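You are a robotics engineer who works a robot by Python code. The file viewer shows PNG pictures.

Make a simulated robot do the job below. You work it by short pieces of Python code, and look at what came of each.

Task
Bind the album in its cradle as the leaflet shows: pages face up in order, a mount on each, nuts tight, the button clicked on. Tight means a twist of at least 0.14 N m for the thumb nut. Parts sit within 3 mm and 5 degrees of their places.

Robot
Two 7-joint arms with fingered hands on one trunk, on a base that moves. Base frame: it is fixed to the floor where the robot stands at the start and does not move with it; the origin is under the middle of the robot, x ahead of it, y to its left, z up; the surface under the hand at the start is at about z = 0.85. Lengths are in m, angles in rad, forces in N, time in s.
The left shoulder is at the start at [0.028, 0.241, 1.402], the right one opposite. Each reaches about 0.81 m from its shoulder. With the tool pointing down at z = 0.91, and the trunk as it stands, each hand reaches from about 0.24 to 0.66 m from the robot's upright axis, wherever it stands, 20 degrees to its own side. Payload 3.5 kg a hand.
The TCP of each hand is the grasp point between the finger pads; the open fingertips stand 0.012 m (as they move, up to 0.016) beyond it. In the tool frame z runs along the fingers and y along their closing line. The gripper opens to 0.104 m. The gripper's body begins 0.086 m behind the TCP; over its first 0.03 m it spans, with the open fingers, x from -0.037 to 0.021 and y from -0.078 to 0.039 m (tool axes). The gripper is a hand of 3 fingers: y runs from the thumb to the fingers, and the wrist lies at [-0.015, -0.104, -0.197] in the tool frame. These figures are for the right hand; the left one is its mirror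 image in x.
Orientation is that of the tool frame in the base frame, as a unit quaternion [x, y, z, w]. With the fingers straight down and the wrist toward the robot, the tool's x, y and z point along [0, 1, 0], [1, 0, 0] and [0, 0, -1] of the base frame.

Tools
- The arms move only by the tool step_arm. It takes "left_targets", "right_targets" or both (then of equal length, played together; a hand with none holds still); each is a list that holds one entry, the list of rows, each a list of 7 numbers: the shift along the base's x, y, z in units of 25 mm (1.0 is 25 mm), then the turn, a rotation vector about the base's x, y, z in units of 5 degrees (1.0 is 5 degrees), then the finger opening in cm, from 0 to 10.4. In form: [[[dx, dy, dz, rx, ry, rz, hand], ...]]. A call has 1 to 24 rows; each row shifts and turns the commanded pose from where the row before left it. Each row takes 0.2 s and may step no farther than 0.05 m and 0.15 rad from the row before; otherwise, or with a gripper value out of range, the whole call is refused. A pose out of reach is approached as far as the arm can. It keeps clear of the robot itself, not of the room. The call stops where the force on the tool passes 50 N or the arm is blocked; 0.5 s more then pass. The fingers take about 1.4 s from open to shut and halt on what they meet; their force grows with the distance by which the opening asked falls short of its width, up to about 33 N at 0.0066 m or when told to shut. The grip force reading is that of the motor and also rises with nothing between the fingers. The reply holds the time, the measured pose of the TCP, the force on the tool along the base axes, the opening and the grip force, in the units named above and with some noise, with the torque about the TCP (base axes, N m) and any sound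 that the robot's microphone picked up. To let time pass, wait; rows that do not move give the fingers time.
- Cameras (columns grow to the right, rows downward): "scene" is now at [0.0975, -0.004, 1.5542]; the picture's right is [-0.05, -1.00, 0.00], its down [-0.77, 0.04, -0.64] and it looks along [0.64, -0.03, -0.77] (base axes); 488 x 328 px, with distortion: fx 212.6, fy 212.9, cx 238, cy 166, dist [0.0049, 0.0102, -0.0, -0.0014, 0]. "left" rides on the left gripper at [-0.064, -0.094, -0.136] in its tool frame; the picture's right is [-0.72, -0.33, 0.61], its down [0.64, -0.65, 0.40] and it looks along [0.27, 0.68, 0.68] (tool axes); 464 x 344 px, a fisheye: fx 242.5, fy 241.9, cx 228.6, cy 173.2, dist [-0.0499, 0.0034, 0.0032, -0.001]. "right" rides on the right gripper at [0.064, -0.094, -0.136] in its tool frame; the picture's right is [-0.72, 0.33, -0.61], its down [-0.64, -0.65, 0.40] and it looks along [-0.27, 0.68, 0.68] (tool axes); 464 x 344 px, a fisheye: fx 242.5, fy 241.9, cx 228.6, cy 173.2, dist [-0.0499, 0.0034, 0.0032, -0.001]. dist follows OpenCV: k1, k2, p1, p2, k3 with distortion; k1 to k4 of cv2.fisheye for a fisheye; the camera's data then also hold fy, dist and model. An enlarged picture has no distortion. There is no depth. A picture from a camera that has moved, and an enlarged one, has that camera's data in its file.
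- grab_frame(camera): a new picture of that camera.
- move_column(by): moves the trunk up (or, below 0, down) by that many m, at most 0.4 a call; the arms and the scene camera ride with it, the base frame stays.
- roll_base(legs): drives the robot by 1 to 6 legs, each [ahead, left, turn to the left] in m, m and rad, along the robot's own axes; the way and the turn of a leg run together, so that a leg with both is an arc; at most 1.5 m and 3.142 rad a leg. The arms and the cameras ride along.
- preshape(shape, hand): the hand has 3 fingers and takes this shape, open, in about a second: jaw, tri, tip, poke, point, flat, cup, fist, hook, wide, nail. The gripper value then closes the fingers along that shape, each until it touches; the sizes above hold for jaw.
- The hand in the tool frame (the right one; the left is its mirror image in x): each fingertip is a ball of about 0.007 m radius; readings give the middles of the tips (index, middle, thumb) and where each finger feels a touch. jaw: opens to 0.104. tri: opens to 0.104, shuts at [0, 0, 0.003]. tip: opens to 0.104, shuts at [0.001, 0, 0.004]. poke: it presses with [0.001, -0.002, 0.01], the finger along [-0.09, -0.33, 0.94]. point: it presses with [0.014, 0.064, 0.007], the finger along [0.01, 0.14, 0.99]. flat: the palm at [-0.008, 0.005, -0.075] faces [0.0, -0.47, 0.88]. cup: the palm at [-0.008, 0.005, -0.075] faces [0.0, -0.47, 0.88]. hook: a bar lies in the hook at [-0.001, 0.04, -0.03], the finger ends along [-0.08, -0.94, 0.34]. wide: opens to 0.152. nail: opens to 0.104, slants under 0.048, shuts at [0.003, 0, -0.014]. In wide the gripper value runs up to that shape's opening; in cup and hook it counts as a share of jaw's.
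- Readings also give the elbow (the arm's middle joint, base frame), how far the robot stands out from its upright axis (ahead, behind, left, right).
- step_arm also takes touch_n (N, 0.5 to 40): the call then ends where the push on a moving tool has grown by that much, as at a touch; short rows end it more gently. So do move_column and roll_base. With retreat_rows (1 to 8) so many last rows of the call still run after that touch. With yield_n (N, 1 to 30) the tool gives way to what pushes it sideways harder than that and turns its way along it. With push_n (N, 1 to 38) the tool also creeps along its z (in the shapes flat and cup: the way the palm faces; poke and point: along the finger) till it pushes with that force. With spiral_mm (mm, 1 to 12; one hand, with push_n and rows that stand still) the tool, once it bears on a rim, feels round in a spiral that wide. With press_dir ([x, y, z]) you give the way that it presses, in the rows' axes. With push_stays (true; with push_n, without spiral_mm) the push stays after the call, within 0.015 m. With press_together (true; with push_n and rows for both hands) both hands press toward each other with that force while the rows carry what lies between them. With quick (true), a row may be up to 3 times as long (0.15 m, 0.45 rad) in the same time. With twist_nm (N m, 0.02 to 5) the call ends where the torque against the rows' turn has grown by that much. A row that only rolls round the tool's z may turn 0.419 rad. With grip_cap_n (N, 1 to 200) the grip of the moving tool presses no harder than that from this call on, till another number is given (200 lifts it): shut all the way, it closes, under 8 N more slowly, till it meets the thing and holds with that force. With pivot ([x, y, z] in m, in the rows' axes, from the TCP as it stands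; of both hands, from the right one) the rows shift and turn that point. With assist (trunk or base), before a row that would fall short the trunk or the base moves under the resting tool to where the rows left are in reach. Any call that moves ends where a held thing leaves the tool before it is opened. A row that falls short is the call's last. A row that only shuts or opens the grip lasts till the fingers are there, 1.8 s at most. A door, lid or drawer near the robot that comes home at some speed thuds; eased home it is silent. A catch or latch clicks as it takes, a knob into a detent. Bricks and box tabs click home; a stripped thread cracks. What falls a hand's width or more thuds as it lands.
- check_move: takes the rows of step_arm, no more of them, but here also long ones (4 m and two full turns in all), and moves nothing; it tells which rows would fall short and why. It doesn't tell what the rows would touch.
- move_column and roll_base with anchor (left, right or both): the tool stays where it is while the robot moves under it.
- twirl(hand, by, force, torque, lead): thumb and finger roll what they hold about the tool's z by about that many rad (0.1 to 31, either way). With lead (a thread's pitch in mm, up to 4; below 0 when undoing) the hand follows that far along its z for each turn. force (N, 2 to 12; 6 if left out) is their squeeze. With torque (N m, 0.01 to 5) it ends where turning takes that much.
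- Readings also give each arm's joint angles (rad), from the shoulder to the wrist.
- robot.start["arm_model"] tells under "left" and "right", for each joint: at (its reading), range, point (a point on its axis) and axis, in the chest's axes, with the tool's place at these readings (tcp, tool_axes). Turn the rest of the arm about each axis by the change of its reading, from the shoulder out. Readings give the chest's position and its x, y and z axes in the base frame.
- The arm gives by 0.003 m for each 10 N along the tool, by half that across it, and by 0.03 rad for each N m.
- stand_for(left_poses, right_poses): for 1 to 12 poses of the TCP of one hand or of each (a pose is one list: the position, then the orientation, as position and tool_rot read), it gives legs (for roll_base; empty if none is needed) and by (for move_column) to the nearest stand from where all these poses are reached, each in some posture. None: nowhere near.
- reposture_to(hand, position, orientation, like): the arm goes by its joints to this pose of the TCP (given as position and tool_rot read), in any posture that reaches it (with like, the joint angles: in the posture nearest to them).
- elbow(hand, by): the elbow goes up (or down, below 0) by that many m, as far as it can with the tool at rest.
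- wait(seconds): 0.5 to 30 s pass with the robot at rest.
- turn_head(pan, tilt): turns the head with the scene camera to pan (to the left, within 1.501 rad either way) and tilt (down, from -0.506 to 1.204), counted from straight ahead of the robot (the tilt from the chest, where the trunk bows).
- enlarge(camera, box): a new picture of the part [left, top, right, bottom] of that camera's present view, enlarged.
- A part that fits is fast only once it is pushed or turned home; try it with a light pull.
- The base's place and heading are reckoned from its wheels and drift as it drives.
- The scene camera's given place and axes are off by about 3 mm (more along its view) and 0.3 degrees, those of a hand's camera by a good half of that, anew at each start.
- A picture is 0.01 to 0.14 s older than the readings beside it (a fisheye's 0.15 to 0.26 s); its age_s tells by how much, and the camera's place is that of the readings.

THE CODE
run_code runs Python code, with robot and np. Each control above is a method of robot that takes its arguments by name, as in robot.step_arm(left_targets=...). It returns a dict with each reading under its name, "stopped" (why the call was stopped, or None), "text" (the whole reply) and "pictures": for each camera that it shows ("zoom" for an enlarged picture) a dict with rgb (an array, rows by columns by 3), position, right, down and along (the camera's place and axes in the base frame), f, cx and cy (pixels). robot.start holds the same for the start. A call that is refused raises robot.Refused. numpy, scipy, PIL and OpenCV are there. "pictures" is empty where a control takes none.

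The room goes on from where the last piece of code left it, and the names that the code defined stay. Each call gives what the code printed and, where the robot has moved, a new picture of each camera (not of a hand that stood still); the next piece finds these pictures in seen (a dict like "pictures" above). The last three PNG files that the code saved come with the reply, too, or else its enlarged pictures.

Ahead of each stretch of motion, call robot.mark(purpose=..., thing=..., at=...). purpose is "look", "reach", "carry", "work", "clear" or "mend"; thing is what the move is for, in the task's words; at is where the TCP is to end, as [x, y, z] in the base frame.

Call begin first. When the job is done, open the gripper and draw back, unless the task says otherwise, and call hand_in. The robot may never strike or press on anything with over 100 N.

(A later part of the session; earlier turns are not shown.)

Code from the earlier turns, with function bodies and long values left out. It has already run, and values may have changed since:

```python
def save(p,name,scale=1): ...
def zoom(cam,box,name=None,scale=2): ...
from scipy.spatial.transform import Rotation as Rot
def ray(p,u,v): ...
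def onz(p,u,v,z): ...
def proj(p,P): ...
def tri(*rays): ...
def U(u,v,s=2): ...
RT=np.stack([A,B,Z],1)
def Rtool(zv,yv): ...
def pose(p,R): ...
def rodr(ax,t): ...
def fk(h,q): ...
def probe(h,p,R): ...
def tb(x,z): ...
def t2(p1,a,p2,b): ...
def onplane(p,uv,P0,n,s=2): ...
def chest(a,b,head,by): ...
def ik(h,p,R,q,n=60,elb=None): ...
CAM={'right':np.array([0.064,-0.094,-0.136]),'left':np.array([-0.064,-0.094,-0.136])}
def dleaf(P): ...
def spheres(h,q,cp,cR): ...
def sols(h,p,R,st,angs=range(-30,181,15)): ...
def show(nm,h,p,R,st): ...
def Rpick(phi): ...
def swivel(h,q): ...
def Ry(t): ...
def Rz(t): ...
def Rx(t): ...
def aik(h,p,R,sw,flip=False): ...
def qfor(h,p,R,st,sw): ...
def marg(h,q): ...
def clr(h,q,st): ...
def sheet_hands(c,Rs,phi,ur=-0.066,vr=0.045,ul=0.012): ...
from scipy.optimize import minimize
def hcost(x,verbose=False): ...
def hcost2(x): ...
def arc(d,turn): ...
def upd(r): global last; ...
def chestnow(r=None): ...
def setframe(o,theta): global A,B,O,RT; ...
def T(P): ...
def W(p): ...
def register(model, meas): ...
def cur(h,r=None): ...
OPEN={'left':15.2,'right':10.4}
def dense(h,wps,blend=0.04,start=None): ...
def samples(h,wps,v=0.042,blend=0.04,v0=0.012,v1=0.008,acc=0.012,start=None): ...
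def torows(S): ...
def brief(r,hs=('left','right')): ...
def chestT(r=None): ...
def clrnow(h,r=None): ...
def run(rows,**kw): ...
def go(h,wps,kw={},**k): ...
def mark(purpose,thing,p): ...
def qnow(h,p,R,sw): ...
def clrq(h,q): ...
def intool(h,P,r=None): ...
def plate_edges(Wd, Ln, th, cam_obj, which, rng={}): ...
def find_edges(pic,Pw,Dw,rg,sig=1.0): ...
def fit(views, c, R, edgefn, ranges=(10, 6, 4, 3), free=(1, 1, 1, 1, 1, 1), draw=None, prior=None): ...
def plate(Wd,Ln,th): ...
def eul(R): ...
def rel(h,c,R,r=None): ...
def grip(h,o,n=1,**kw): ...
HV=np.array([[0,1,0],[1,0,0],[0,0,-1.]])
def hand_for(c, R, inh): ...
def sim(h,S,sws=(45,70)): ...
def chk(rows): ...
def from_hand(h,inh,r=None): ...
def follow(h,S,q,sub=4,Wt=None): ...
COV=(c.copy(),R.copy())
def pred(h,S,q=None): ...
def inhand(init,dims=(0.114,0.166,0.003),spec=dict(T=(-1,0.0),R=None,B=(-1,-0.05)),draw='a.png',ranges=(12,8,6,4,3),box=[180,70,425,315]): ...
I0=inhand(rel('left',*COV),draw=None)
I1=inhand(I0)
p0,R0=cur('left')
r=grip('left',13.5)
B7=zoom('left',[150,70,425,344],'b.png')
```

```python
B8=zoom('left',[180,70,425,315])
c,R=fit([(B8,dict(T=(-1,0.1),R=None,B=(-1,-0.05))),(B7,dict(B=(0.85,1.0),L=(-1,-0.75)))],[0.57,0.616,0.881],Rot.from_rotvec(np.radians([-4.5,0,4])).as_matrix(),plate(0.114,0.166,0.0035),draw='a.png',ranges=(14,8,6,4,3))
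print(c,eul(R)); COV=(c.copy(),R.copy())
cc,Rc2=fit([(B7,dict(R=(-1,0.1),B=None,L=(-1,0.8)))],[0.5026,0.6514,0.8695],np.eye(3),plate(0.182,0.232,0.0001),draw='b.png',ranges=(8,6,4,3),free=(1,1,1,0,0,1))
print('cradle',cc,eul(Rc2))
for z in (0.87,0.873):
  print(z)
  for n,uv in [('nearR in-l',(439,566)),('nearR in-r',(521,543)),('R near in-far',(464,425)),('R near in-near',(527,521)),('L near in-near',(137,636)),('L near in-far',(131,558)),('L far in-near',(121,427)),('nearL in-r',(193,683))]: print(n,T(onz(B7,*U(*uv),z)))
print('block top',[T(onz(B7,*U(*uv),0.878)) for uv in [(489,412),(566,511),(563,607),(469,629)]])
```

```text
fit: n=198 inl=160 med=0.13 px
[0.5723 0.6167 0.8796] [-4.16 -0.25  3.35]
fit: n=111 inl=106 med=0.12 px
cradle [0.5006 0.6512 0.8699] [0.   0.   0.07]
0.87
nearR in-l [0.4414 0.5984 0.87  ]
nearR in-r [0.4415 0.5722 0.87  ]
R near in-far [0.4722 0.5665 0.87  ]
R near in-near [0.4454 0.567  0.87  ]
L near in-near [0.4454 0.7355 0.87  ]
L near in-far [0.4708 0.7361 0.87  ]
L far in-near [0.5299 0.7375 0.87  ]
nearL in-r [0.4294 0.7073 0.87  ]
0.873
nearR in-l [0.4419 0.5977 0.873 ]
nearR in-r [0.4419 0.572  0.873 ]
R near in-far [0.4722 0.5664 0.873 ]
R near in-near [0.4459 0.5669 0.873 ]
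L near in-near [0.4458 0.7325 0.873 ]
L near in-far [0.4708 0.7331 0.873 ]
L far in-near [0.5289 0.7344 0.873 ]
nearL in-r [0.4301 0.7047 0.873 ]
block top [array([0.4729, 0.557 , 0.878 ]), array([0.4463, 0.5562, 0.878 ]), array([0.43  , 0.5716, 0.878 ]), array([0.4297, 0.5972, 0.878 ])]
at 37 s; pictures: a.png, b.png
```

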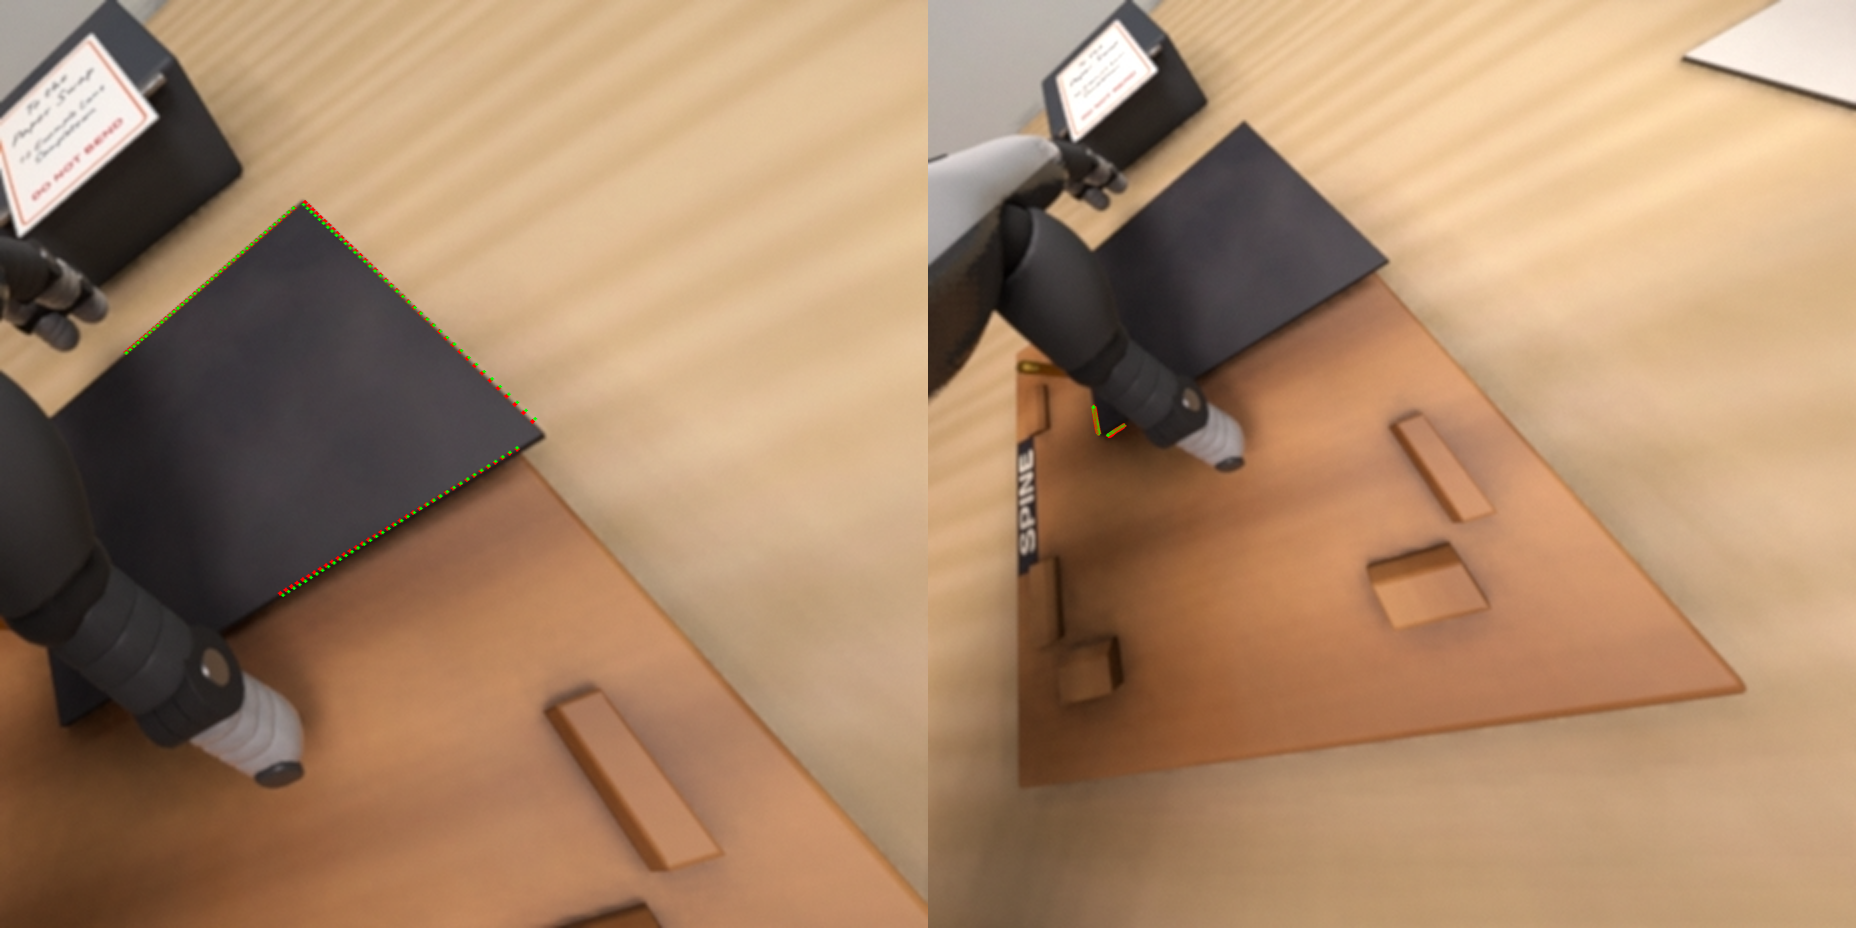

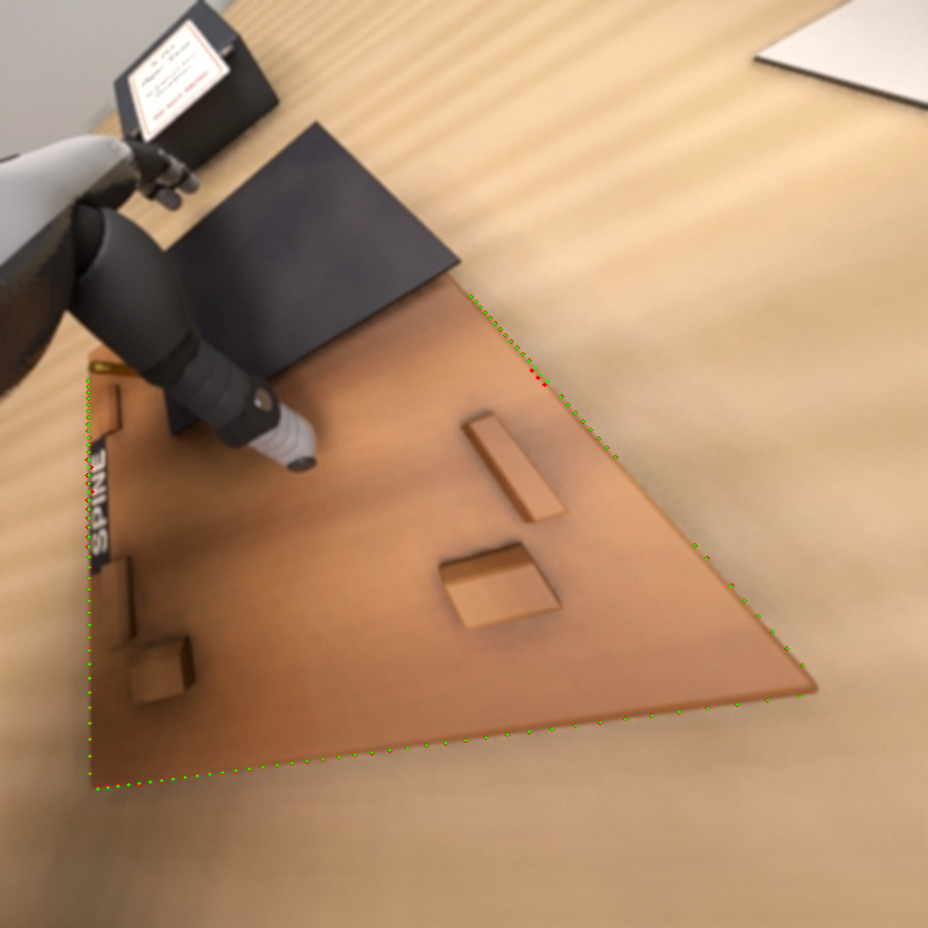

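```python
POCK=np.array([0.5008,0.651])
Rg3=Rot.from_rotvec(np.radians([-2,2.0,3.35])).as_matrix()@HV; pg=np.array([0.5720,0.6217,0.8757])
Re=Rz(np.radians(-3.3))@Rg3; pe=np.array([POCK[0],POCK[1]+0.005,0.8835])
S=samples('left',[(pg+[-0.006,0.001,0.007],Rg3),([POCK[0]+0.004,0.632,0.8835],Re),(pe,Re)],v=0.018,v0=0.008,v1=0.006,acc=0.008,blend=0.012,start=(pg,Rg3))
OPEN['left']=10.2; rows2=torows(samples('left',[(pg+[-0.006,0.001,0.007],Rg3),([POCK[0]+0.004,0.632,0.8835],Re),(pe,Re)],v=0.018,v0=0.008,v1=0.006,acc=0.008,blend=0.012,start=(pg,Rg3)))
OPEN['left']=13.5; rows1=torows(samples('left',[(pg+[0,0,0.016],Rg3,13.0),(pg,Rg3)],v=0.008,v0=0.006,v1=0.004,acc=0.004,blend=0.006))
print(len(rows1),len(rows2)); chk({'left':rows1+rows2})
mark('mend','back cover',pe)
r=run({'left':rows1},touch_n=3)
if not r['stopped']:
    r1=robot.step_arm(left_targets=[[[0,0,0,0,0,0,10.2]]],grip_cap_n=5)
    r=run({'left':rows2}); brief(r1,['left']); print(r1['left_fingertips'],r['left_fingertips'])
    B9=zoom('left',[150,70,425,344],'b.png')
```

```text
6 7
['every row is in reach']
t=38.6 stopped: None []
  left p [0.5735 0.6208 0.8742] F [-0.1  0.3  0.8] M [0.04 0.01 0.01] open 0.1306 grip 0.1 sw 120 marg 0.01 clr 150
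t=41.6 stopped: None ['left_touch: [[-0.006, 0.0561, -0.0004], [0.0131, 0.0623, 0.0066], [-0.0003, -0.0578, -0.0013]]']
  left p [0.5002 0.6543 0.8831] F [ 0.5 -1.1  1.6] M [-0.01 -0.21 -0.05] open 0.107 grip 5.5 sw 127 marg 0.03 clr 186
t=39.7 stopped: None ['left_touch: [[-0.007, 0.0549, -0.006], [0.0106, 0.056, -0.0028], [-0.0001, -0.0594, -0.0044]]']
  left p [0.572  0.6215 0.8766] F [-1.   0.6  3.1] M [-0.01 -0.02  0.  ] open 0.108 grip 5.0 sw 120 marg 0.02 clr 150
[[-0.0058, 0.064, 0.0012], [0.0108, 0.0612, 0.0022], [0.0005, -0.0659, -0.001]] [[-0.006, 0.0614, 0.0025], [0.0094, 0.0619, 0.002], [0.0002, -0.0647, -0.0002]]
at 42 s; pictures: scene, left, b.png
```

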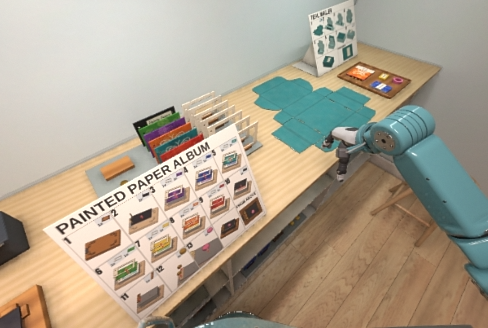

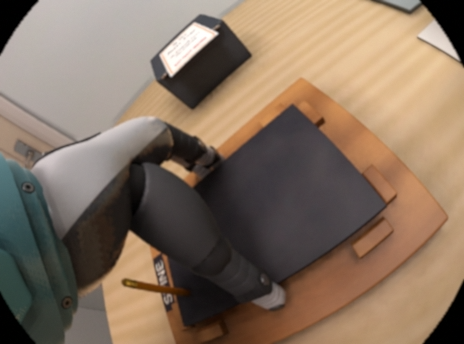

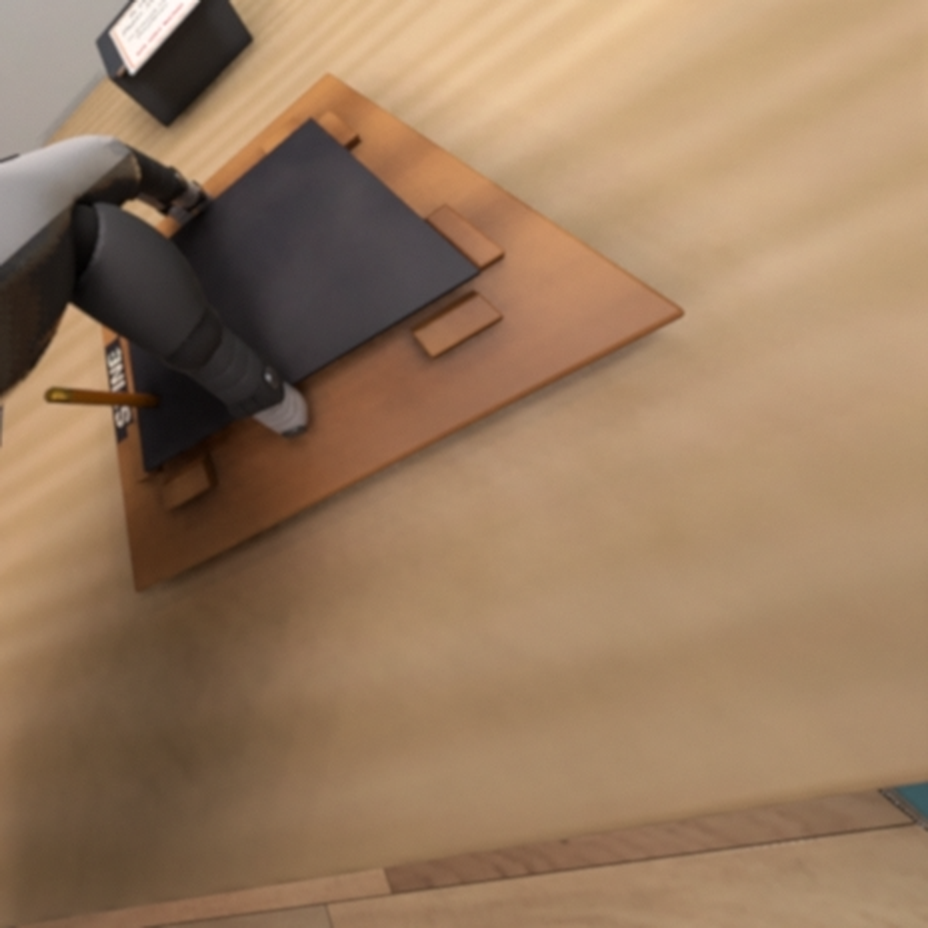

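```python
c,R=fit([(B9,dict(T=(-1,-0.1),R=None,B=(-1,-0.1),L=(-1,-0.4)))],[0.5008,0.650,0.884],np.eye(3),plate(0.114,0.166,0.0035),draw='a.png',ranges=(8,6,4,3))
print(c,eul(R))
cc,Rc2=fit([(B9,dict(R=None,B=None,L=(-1,-0.2),T=(-1,-0.4)))],[0.5026,0.6514,0.8695],np.eye(3),plate(0.182,0.232,0.0001),ranges=(8,6,4,3),free=(1,1,1,0,0,1))
print('cradle',cc,eul(Rc2))
```

```text
fit: n=149 inl=139 med=0.08 px
[0.5024 0.6506 0.8821] [-0.15  2.34 -0.84]
fit: n=158 inl=153 med=0.30 px
cradle [0.5006 0.6527 0.87  ] [0.   0.   0.56]
at 42 s; pictures: a.png
```

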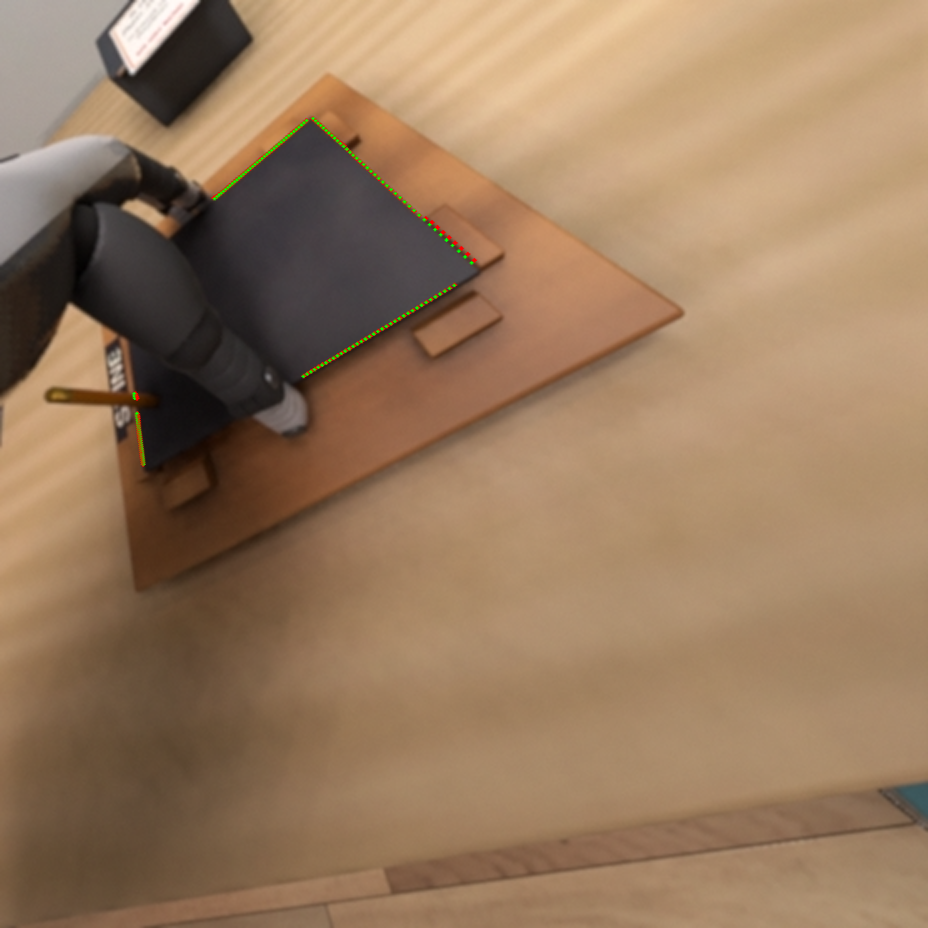

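```python
d=RT@np.array([-0.0015,0.0016,0.0005])/0.025
r=run({'left':[[*map(float,d),0,0,0.22,10.2],[0,0,0,0,0,0,10.2]]})
mark('clear','back cover',[0.5,0.655,0.92])
r=grip('left',13.0)
p0,R0=cur('left')
r=go('left',[(p0+[0,-0.005,0.045],R0)],v=0.02,v0=0.008,v1=0.01)
B10=zoom('left',[150,70,425,344])
c,R=fit([(B10,dict(T=(-1,-0.0),R=None,B=(-1,-0.0)))],[0.5008,0.652,0.872],np.eye(3),plate(0.114,0.166,0.0035),draw='a.png',ranges=(6,4,3))
print(c,eul(R))
```

```text
t=42.4 stopped: None ['left_touch: [[-0.0062, 0.0559, 0.0003], [0.0145, 0.0617, 0.0076], [0.0001, -0.058, -0.0023]]']
  left p [0.4995 0.6567 0.8854] F [ 0.1 -0.6  2.4] M [ 0.02 -0.15 -0.01] open 0.107 grip 4.8 sw 127 marg 0.03 clr 187
t=43.8 stopped: None []
  left p [0.5003 0.6569 0.8834] F [-0.2  0.   0.1] M [0.01 0.   0.  ] open 0.13 grip 0.0 sw 127 marg 0.03 clr 186
t=44.9 stopped: None []
  left p [0.4992 0.6517 0.9272] F [0.7 0.2 0. ] M [ 0.02 -0.01 -0.01] open 0.1301 grip 0.2 sw 128 marg 0.22 clr 185
fit: n=104 inl=0 med=26.01 px
[0.4812 0.6519 0.8841] [ -8.72 -54.34   1.61]
at 45 s; pictures: scene, left, a.png
```

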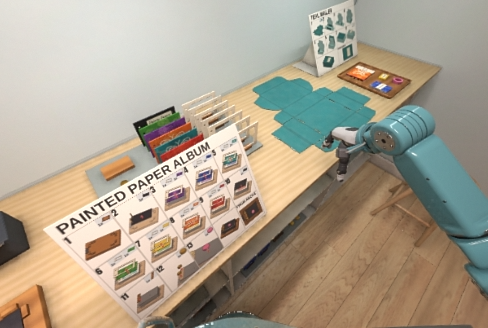

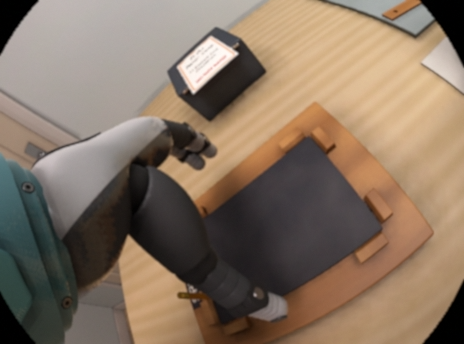

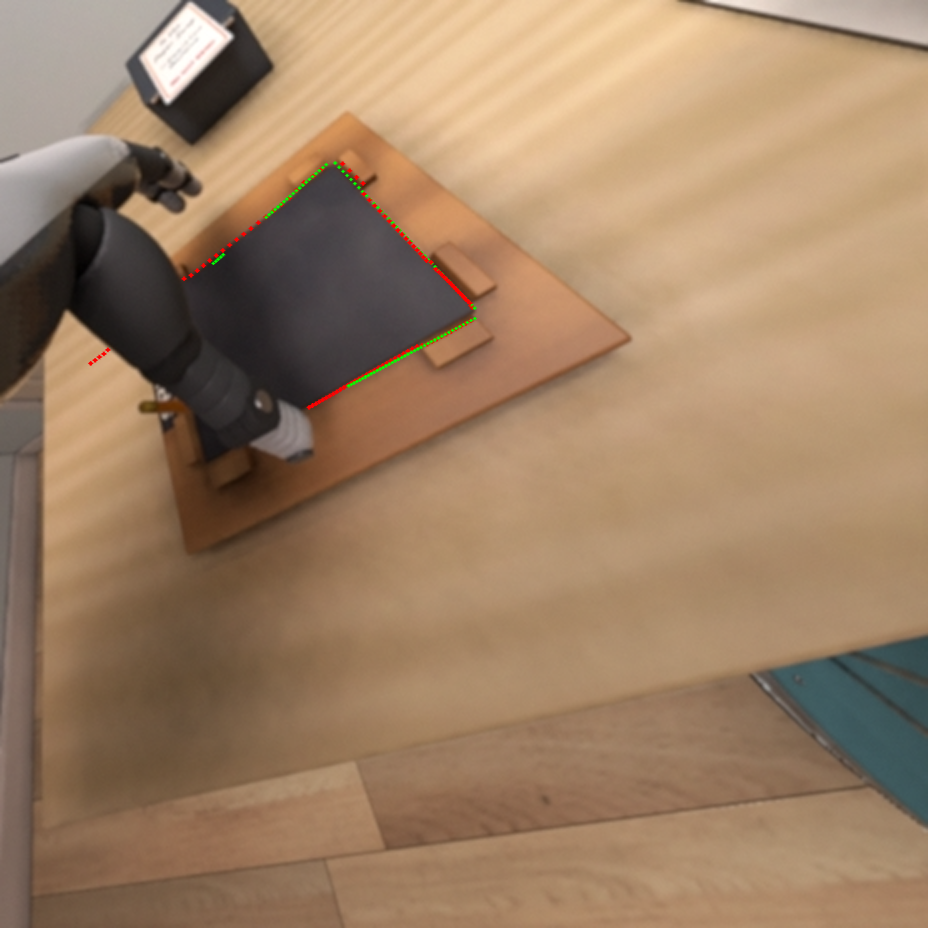

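```python
B11=zoom('left',[265,120,400,270],'b.png')
c,R=fit([(B11,dict(T=(-1,-0.1),R=(-.45,.45),B=(-.55,-0.1))),(B10,dict(T=(-.5,0.55),R=(-.45,.45),B=(-.55,0.0)))],[0.5008,0.652,0.872],np.eye(3),plate(0.114,0.166,0.0035),draw='a.png',ranges=(6,4,3),prior=(5,5,5,3,3,3))
print(c,eul(R))
cc,Rc2=fit([(B10,dict(R=None,B=None,L=(-1,-0.3),T=(-1,0.3)))],[0.5006,0.6527,0.87],np.eye(3),plate(0.182,0.232,0.0001),ranges=(6,4,3),free=(1,1,1,0,0,1))
print('cradle',cc,eul(Rc2))
```

```text
fit: n=220 inl=220 med=0.05 px
[0.498  0.6514 0.8794] [ 0.27 -0.75  0.01]
fit: n=157 inl=154 med=0.17 px
cradle [0.5004 0.6505 0.8751] [0.   0.   0.43]
at 45 s; pictures: b.png, a.png
```

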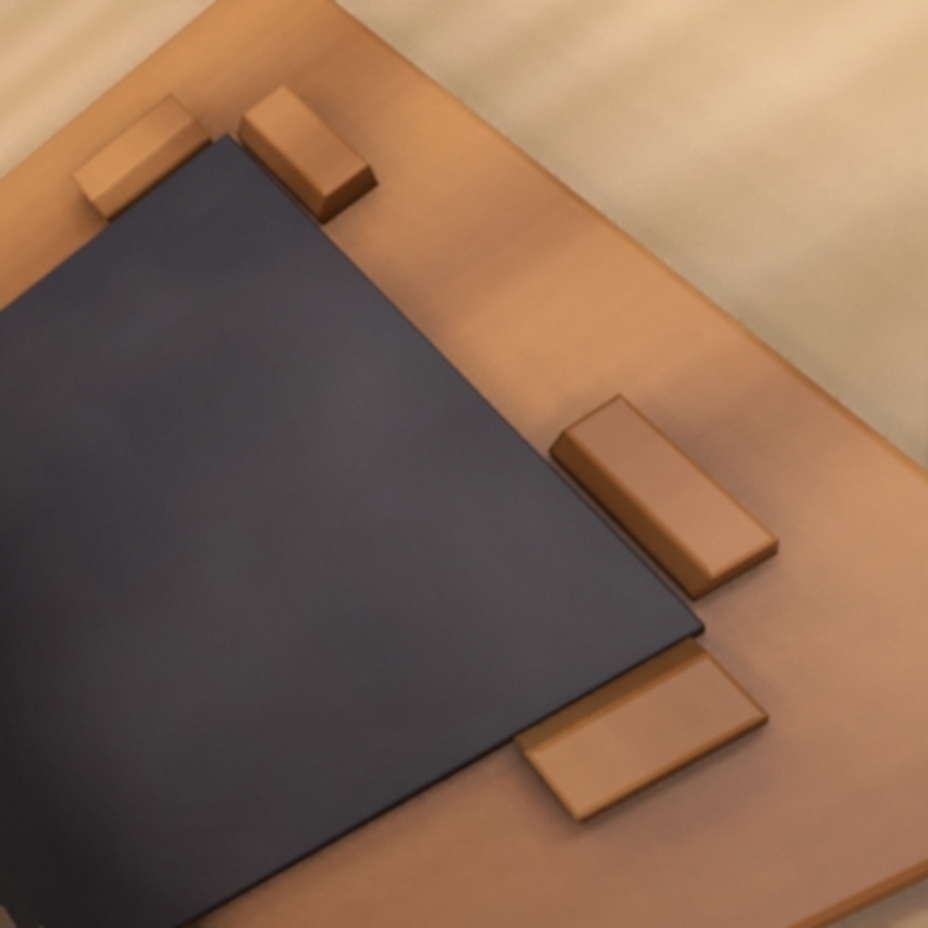

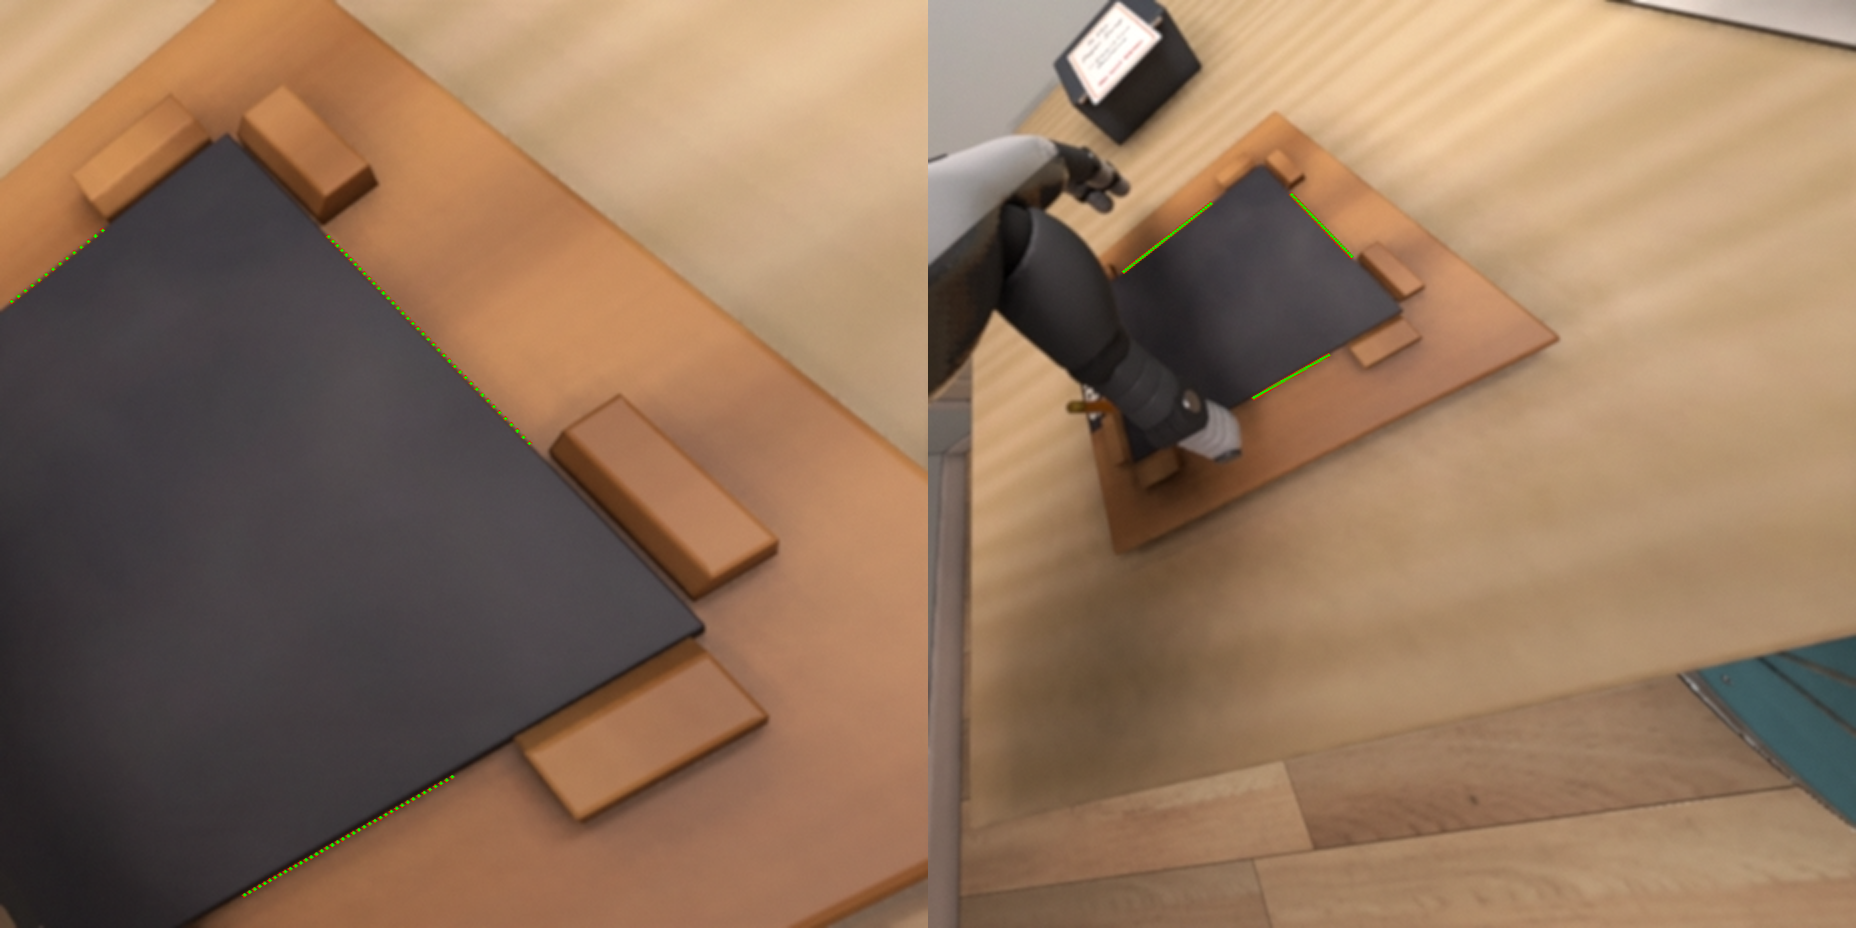

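```python
print(B10['age_s'],B10['position'],B11['position'])
r=upd(robot.wait(seconds=0.5)); brief(r,['left'])
B10=zoom('left',[150,70,425,344]); print(B10['age_s'],B10['position'])
c,R=fit([(B10,dict(T=(-.5,0.55),R=(-.45,.45),B=(-.55,0.0)))],[0.5008,0.652,0.875],np.eye(3),plate(0.114,0.166,0.0035),ranges=(6,4,3),prior=(5,5,5,3,3,3))
print(c,eul(R))
cc,Rc2=fit([(B10,dict(R=None,B=None,L=(-1,-0.3),T=(-1,0.3)))],[0.5006,0.6527,0.87],np.eye(3),plate(0.182,0.232,0.0001),ranges=(6,4,3),free=(1,1,1,0,0,1),draw='a.png')
print('cradle',cc,eul(Rc2))
```

```text
0.231 [0.5979 0.3849 1.0703] [0.5979 0.3849 1.0703]
t=45.4 stopped: None []
  left p [0.4993 0.6519 0.927 ] F [ 0.2 -0.1  0.1] M [0. 0. 0.] open 0.1301 grip 0.0 sw 128 marg 0.22 clr 184
0.209 [0.598  0.3851 1.0701]
fit: n=126 inl=126 med=0.05 px
[0.4987 0.6528 0.8734] [ 0.2  -2.6   0.01]
fit: n=156 inl=153 med=0.16 px
cradle [0.5007 0.6523 0.8714] [0.   0.   0.41]
at 45 s; pictures: scene, a.png
```

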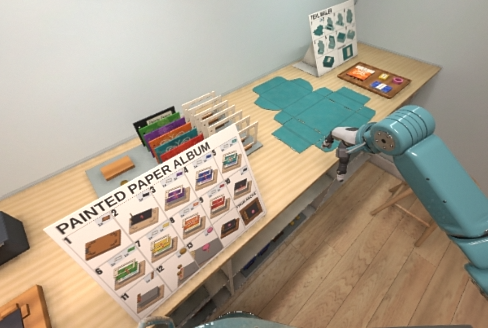

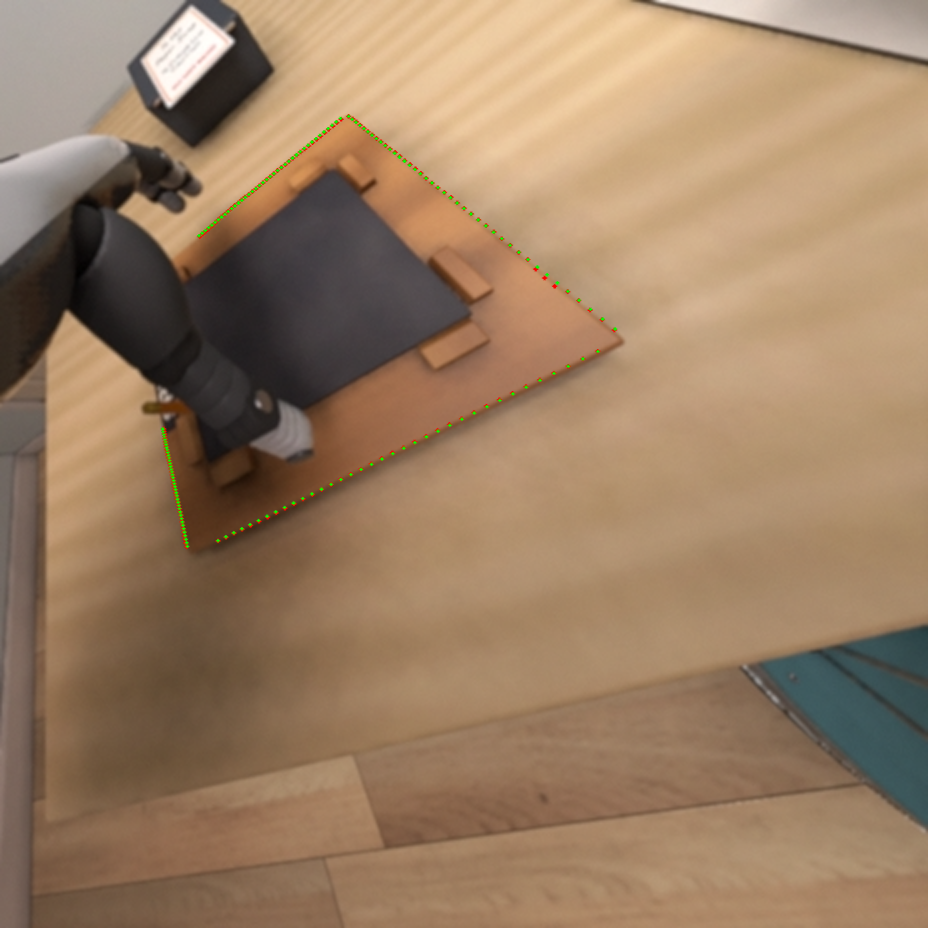

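```python
def chest(a,b,head,by):
    pit=0.0235+0.39*max(-by,0); Rz_=Rz(head)
    return np.array([a,b,0])+Rz_@np.array([0.0095+0.12*max(-by,0),0,1.403+by]),Rz_@Ry(pit)
def spheres(h,q,cp,cR):
    p,R,P,X=fk(h,q); S=[]
    for t in np.linspace(0,1,7): S.append((P[1]+t*(P[3]-P[1]),0.05))
    for t in np.linspace(0,1,8): S.append((P[3]+t*(P[5]-P[3]),0.05-0.012*t))
    for s in (-0.025,0.025): S.append((P[5]+s*X[5],0.04))
    S.append((P[6],0.04)); S.append((p+R@CAM[h],0.02)); S.append((p+R@np.array([0,-0.035,-0.105]),0.04))
    S.append((p+R@np.array([0,0,-0.065]),0.04)); S.append((p+R@np.array([0,0,-0.015]),0.022))
    return np.array([cp+cR@s for s,_ in S]),np.array([r for _,r in S]),cp+cR@P[3]
def rgrip(phi,u,v=0.046):   # right hand in sheet axes (v,u,n)
    ph=np.radians(phi); return np.array([v,u,0]),Rtool([-np.cos(ph),np.sin(ph),0],[0,0,-1])
def lgrip(psi=0,u=-0.06,v=-0.046):
    ps=np.radians(psi); return np.array([v,u,0]),Rtool([np.cos(ps),np.sin(ps),0],[0,0,-1])
def at(c,Rs,g): return np.array(c)+Rs@g[0],Rs@g[1]
RACK=np.array([[0,0,-1],[0,1,0],[1,0,0.]])   # columns v,u,n
S2=(0.085,0.195,np.radians(33),-0.13)
for psi in (-20,0,20,40):
  for sw in (0,20,40,60):
    cp,cR=chest(*S2); p,R=at([0.5,0.652,0.93],np.eye(3),lgrip(psi)); o=[]
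    for fl in (False,True):
        q=aik('left',cR.T@(p-cp),cR.T@R,sw,fl); o.append((np.round(q,2).tolist(),round(float(marg('left',q)),2),round(clr('left',q,S2)*1000)))
    print(psi,sw,o)
for nm,a,b,phi,u in [('red',0.674,0.054,0,0),('red',0.674,0.054,20,-0.03),('teal',0.715,0.054,0,0),('teal',0.715,0.054,20,0),('purple',0.798,0.054,20,0),('green',0.839,0.054,20,0),('cover',0.881,0.054,20,0),('cover',0.881,0.054,0,0),('m1',0.595,-0.139,0,0),('m4',0.733,-0.139,0,0),('m7',0.872,-0.139,0,0)]:
    p,R=at([a,b,0.913],RACK,rgrip(phi,u)); print(nm,phi,[(sw,round(float(marg('right',q)),2),round(clr('right',q,S2)*1000),round(float(q[3]),2)) for sw in (50,65,80) for q in [qfor('right',p,R,S2,sw)] if q is not None])
```

```text
-20 0 [([0.24, 0.03, 0.11, 1.71, 0.78, -1.36, 2.15], 0.43, 183), ([0.24, 0.03, 0.11, 1.71, -2.36, 1.36, -0.99], 0.43, 183)]
-20 20 [([0.24, 0.28, -0.14, 1.71, 0.95, -1.15, 2.33], 0.67, 183), ([0.24, 0.28, -0.14, 1.71, -2.2, 1.15, -0.81], 0.67, 183)]
-20 40 [([0.31, 0.52, -0.41, 1.71, 1.08, -0.92, 2.5], 0.5, 183), ([0.31, 0.52, -0.41, 1.71, -2.06, 0.92, -0.64], 0.8, 183)]
-20 60 [([0.49, 0.73, -0.75, 1.71, 1.18, -0.67, 2.66], 0.34, 183), ([0.49, 0.73, -0.75, 1.71, -1.96, 0.67, -0.48], 0.8, 183)]
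0 0 [([0.09, -0.0, -0.04, 1.88, 0.47, -1.1, 2.57], 0.4, 161), ([0.09, -0.0, -0.04, 1.88, -2.67, 1.1, -0.57], 0.19, 161)]
0 20 [([0.14, 0.26, -0.27, 1.88, 0.51, -0.96, 2.87], 0.13, 161), ([0.14, 0.26, -0.27, 1.88, -2.63, 0.96, -0.27], 0.23, 161)]
0 40 [([0.25, 0.51, -0.53, 1.88, 0.49, -0.82, -3.08], -0.08, 161), ([0.25, 0.51, -0.53, 1.88, -2.65, 0.82, 0.06], 0.21, 161)]
0 60 [([0.47, 0.72, -0.88, 1.88, 0.41, -0.69, -2.7], 0.3, 161), ([0.47, 0.72, -0.88, 1.88, -2.74, 0.69, 0.44], 0.13, 161)]
20 0 [([0.05, -0.01, -0.26, 1.93, -0.04, -0.98, -3.12], -0.12, 129), ([0.05, -0.01, -0.26, 1.93, 3.1, 0.98, 0.02], -0.24, 129)]
20 20 [([0.15, 0.24, -0.48, 1.93, -0.05, -1.0, -2.76], 0.24, 129), ([0.15, 0.24, -0.48, 1.93, 3.09, 1.0, 0.38], -0.23, 129)]
20 40 [([0.32, 0.47, -0.76, 1.93, -0.05, -1.01, -2.41], 0.59, 129), ([0.32, 0.47, -0.76, 1.93, 3.09, 1.01, 0.73], -0.23, 129)]
20 60 [([0.58, 0.63, -1.11, 1.93, -0.05, -1.03, -2.07], 0.59, 129), ([0.58, 0.63, -1.11, 1.93, 3.09, 1.03, 1.08], -0.23, 129)]
40 0 [([0.12, -0.06, -0.45, 1.83, -0.53, -1.11, -2.54], 0.34, 78), ([0.12, -0.06, -0.45, 1.83, 2.61, 1.11, 0.6], 0.25, 78)]
40 20 [([0.26, 0.17, -0.68, 1.83, -0.44, -1.24, -2.27], 0.57, 78), ([0.26, 0.17, -0.68, 1.83, 2.71, 1.24, 0.87], 0.16, 78)]
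40 40 [([0.47, 0.35, -0.96, 1.83, -0.31, -1.34, -1.99], 0.66, 78), ([0.47, 0.35, -0.96, 1.83, 2.83, 1.34, 1.15], 0.03, 78)]
40 60 [([0.73, 0.46, -1.29, 1.83, -0.16, -1.41, -1.71], 0.59, 78), ([0.73, 0.46, -1.29, 1.83, 2.98, 1.41, 1.43], -0.12, 78)]
red 0 [(50, 0.4, -27, 2.11), (65, 0.4, -8, 2.11), (80, 0.4, 11, 2.11)]
red 20 [(50, 0.46, 20, 2.05), (65, 0.46, 17, 2.05), (80, 0.46, 15, 2.05)]
teal 0 [(50, 0.54, -12, 1.94), (65, 0.57, 5, 1.94), (80, 0.57, 27, 1.94)]
teal 20 [(50, 0.61, 18, 1.91), (65, 0.61, 29, 1.91), (80, 0.61, 39, 1.91)]
purple 20 [(50, 0.94, 35, 1.51), (65, 1.0, 52, 1.51), (80, 1.0, 68, 1.51)]
green 20 [(50, 1.01, 30, 1.27), (65, 1.14, 51, 1.27), (80, 1.24, 70, 1.27)]
cover 20 [(50, 0.92, 12, 0.96), (65, 0.92, 36, 0.96), (80, 0.92, 56, 0.96)]
cover 0 [(50, 0.9, -8, 1.01), (65, 0.97, 20, 1.01), (80, 0.97, 47, 1.01)]
m1 0 [(50, 0.31, 26, 2.2), (65, 0.3, 26, 2.2), (80, 0.05, 26, 2.2)]
m4 0 [(50, 0.78, 103, 1.69), (65, 0.71, 117, 1.69), (80, 0.45, 119, 1.69)]
m7 0 [(50, 0.8, 61, 0.83), (65, 0.8, 77, 0.83), (80, 0.8, 92, 0.83)]
at 45 s; pictures: none, as the robot has not moved
```

```python
def qf(h,pose,sw,fl=False,st=None):
    cp,cR=chest(*(st or S2)); return aik(h,cR.T@(pose[0]-cp),cR.T@pose[1],sw,fl)
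RG=[(rgrip(50,-0.066),[0.591,0.054,1.04],.1),(rgrip(25,-0.03),[0.78,0.054,1.04],.4),(rgrip(0,0),[0.73,-0.139,1.04],.5)]
qR=[qf('right',at(c0,RACK,g),65) for g,c0,w in RG]
def hcost(x,fl,verbose=False):
    c=x[:3]; Rs=Rot.from_rotvec(x[3:6]).as_matrix(); J=0; swl=x[6]*100
    for (g,c0,wt),q0 in zip(RG,qR):
        q=qf('right',at(c,Rs,g),65)
        if q is None: return 1e3
        J+=wt*np.sum((q-q0)**2)+200*max(0,0.35-marg('right',q))**2+3000*max(0,0.045-clr('right',q,S2))**2+30*max(0,0.8-q[3])**2
        if verbose: print(np.round(q,2),round(marg('right',q),2),round(clr('right',q,S2),3))
    q=qf('left',at(c,Rs,lgrip(-20)),swl,fl); qL=qf('left',at([0.5,0.652,0.97],np.eye(3),lgrip(-20)),swl,fl)
    if q is None: return 1e3
    J+=np.sum((q-qL)**2)+200*max(0,0.35-marg('left',q))**2+200*max(0,0.35-marg('left',qL))**2+3000*max(0,0.045-clr('left',q,S2))**2+100*max(0,0.8-q[3])**2+30*max(0,0.1-q[1])**2+30*max(0,0.4-abs(q[5]))**2
    cs=np.array([c+Rs@np.array([i*.055,j*.081,0]) for i in(-1,0,1) for j in (-1,0,1)])
    J+=3000*max(0,0.045-dleaf(cs).min())**2+3000*max(0,1.1-c[2])**2+3*(1-Rs[2,2]**2)
    if verbose: print('L sw',round(swl),np.round(q,2),round(marg('left',q),2),round(clr('left',q,S2),3),'qL',np.round(qL,2),'sheet',round(dleaf(cs).min(),3),'\nc',c,'v,u,n',np.round(Rs.T,2).tolist())
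    return J
res=[]
for fl in (False,True):
  for c0,yaw,tilt in [((0.5,0.35,1.22),-0.6,-0.6),((0.42,0.3,1.22),-1.0,-0.5),((0.45,0.3,1.25),-0.3,-0.9)]:
    x0=np.r_[c0,Rot.from_matrix(Rz(yaw)@Ry(tilt)).as_rotvec(),0.35]
    r=minimize(hcost,x0,args=(fl,),method='Nelder-Mead',options=dict(maxfev=1100,initial_simplex=x0+np.vstack([np.zeros(7),np.diag([.03,.04,.03,.2,.2,.2,.1])])))
    print(fl,r.fun); hcost(r.x,fl,True); res.append((fl,r.x))
```

```text
False 9.655819804297256
[ 0.27  1.16 -0.1   2.18  1.79 -0.74  2.17] 0.33 0.041
[ 1.05  1.07 -0.72  1.77  2.08 -1.14  1.75] 0.74 0.065
[ 1.49  0.78 -1.03  1.28  2.11 -1.58  1.41] 0.43 0.084
L sw 27 [ 0.75  0.03 -0.68  2.17  0.64 -1.53  2.65] 0.35 0.04 qL [ 0.29  0.38 -0.21  1.81  0.98 -1.16  2.5 ] sheet 0.057 
c [0.5566 0.3516 1.22  ] v,u,n [[0.85, -0.5, 0.17], [0.38, 0.8, 0.46], [-0.36, -0.32, 0.87]]
False 25.886996980890473
[ 1.58  0.33 -0.82  2.21  1.39 -1.7  -2.05] 0.3 0.103
[ 1.52  0.56 -0.92  2.    1.72 -1.29 -2.77] 0.24 0.089
[ 1.52  0.51 -1.01  1.57  2.14 -1.34  2.75] 0.25 0.085
L sw 53 [ 1.34  0.77 -0.71  1.68  2.36 -1.7   2.6 ] 0.31 0.246 qL [ 0.45  0.7  -0.59  1.81  1.13 -0.84  2.72] sheet 0.177 
c [0.4205 0.4976 1.2824] v,u,n [[0.6, -0.8, -0.03], [0.76, 0.58, -0.28], [0.24, 0.15, 0.96]]
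False 42.41716144990287
[-0.12  1.19  0.35  2.19  2.08 -1.03  1.35] 0.32 0.043
[ 0.93  1.21 -0.52  2.05  2.01 -1.33  1.37] 0.46 0.062
[ 1.46  0.93 -0.91  1.87  1.92 -1.68  1.32] 0.32 0.078
L sw 46 [ 0.69  0.05 -1.65  2.14 -0.76 -1.35 -2.66] 0.35 0.044 qL [ 0.39  0.63 -0.48  1.81  1.09 -0.92  2.66] sheet 0.034 
c [0.4605 0.2697 1.1828] v,u,n [[0.78, -0.14, 0.61], [-0.2, 0.87, 0.45], [-0.59, -0.48, 0.65]]
True 7.23917260616318
[-0.57  0.93  0.63  2.12  2.2  -0.5   1.42] 0.39 0.04
[-0.24  1.2   0.51  1.86  2.2  -0.91  1.35] 0.65 0.102
[ 0.85  1.32 -0.43  1.54  2.17 -1.31  1.2 ] 0.69 0.124
L sw 94 [ 1.61  0.01 -1.63  1.55 -2.11  0.51 -0.38] 0.41 0.043 qL [ 1.17  0.96 -1.61  1.81 -1.97  0.3   0.01] sheet 0.078 
c [0.6439 0.195  1.2148] v,u,n [[0.56, -0.81, 0.17], [0.51, 0.49, 0.71], [-0.66, -0.31, 0.69]]
True 21.108698449306818
[ 1.41 -0.01 -1.04  2.18  0.96 -1.63 -2.02] 0.33 0.045
[ 1.38  0.23 -1.06  1.98  1.35 -1.14 -2.7 ] 0.31 0.039
[ 1.4   0.2  -1.1   1.54  1.94 -1.14  2.69] 0.31 0.045
L sw 69 [ 1.17  1.34 -0.73  1.88 -0.64  1.67 -0.85] 0.33 0.339 qL [ 0.65  0.86 -0.92  1.81 -1.95  0.63 -0.29] sheet 0.243 
c [0.3066 0.5855 1.2321] v,u,n [[0.69, -0.72, -0.1], [0.69, 0.69, -0.21], [0.22, 0.08, 0.97]]
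True 19.736728753087515
[ 1.61  0.12 -1.03  1.28  2.52 -1.04 -0.51] 0.35 0.107
[ 1.57  0.23 -0.95  1.81  1.79 -0.77 -0.01] 0.64 0.097
[ 1.52  0.13 -0.89  2.18  0.96 -1.05  0.52] 0.34 0.084
L sw 45 [ 0.4   0.6  -0.49  1.86  0.63  1.22  0.99] 0.66 0.24 qL [ 0.38  0.61 -0.45  1.81 -2.05  0.94 -0.49] sheet 0.32 
c [0.2488 0.5233 1.3184] v,u,n [[0.11, -0.71, 0.7], [-0.92, -0.34, -0.2], [0.38, -0.62, -0.69]]
at 45 s; pictures: none, as the robot has not moved
```

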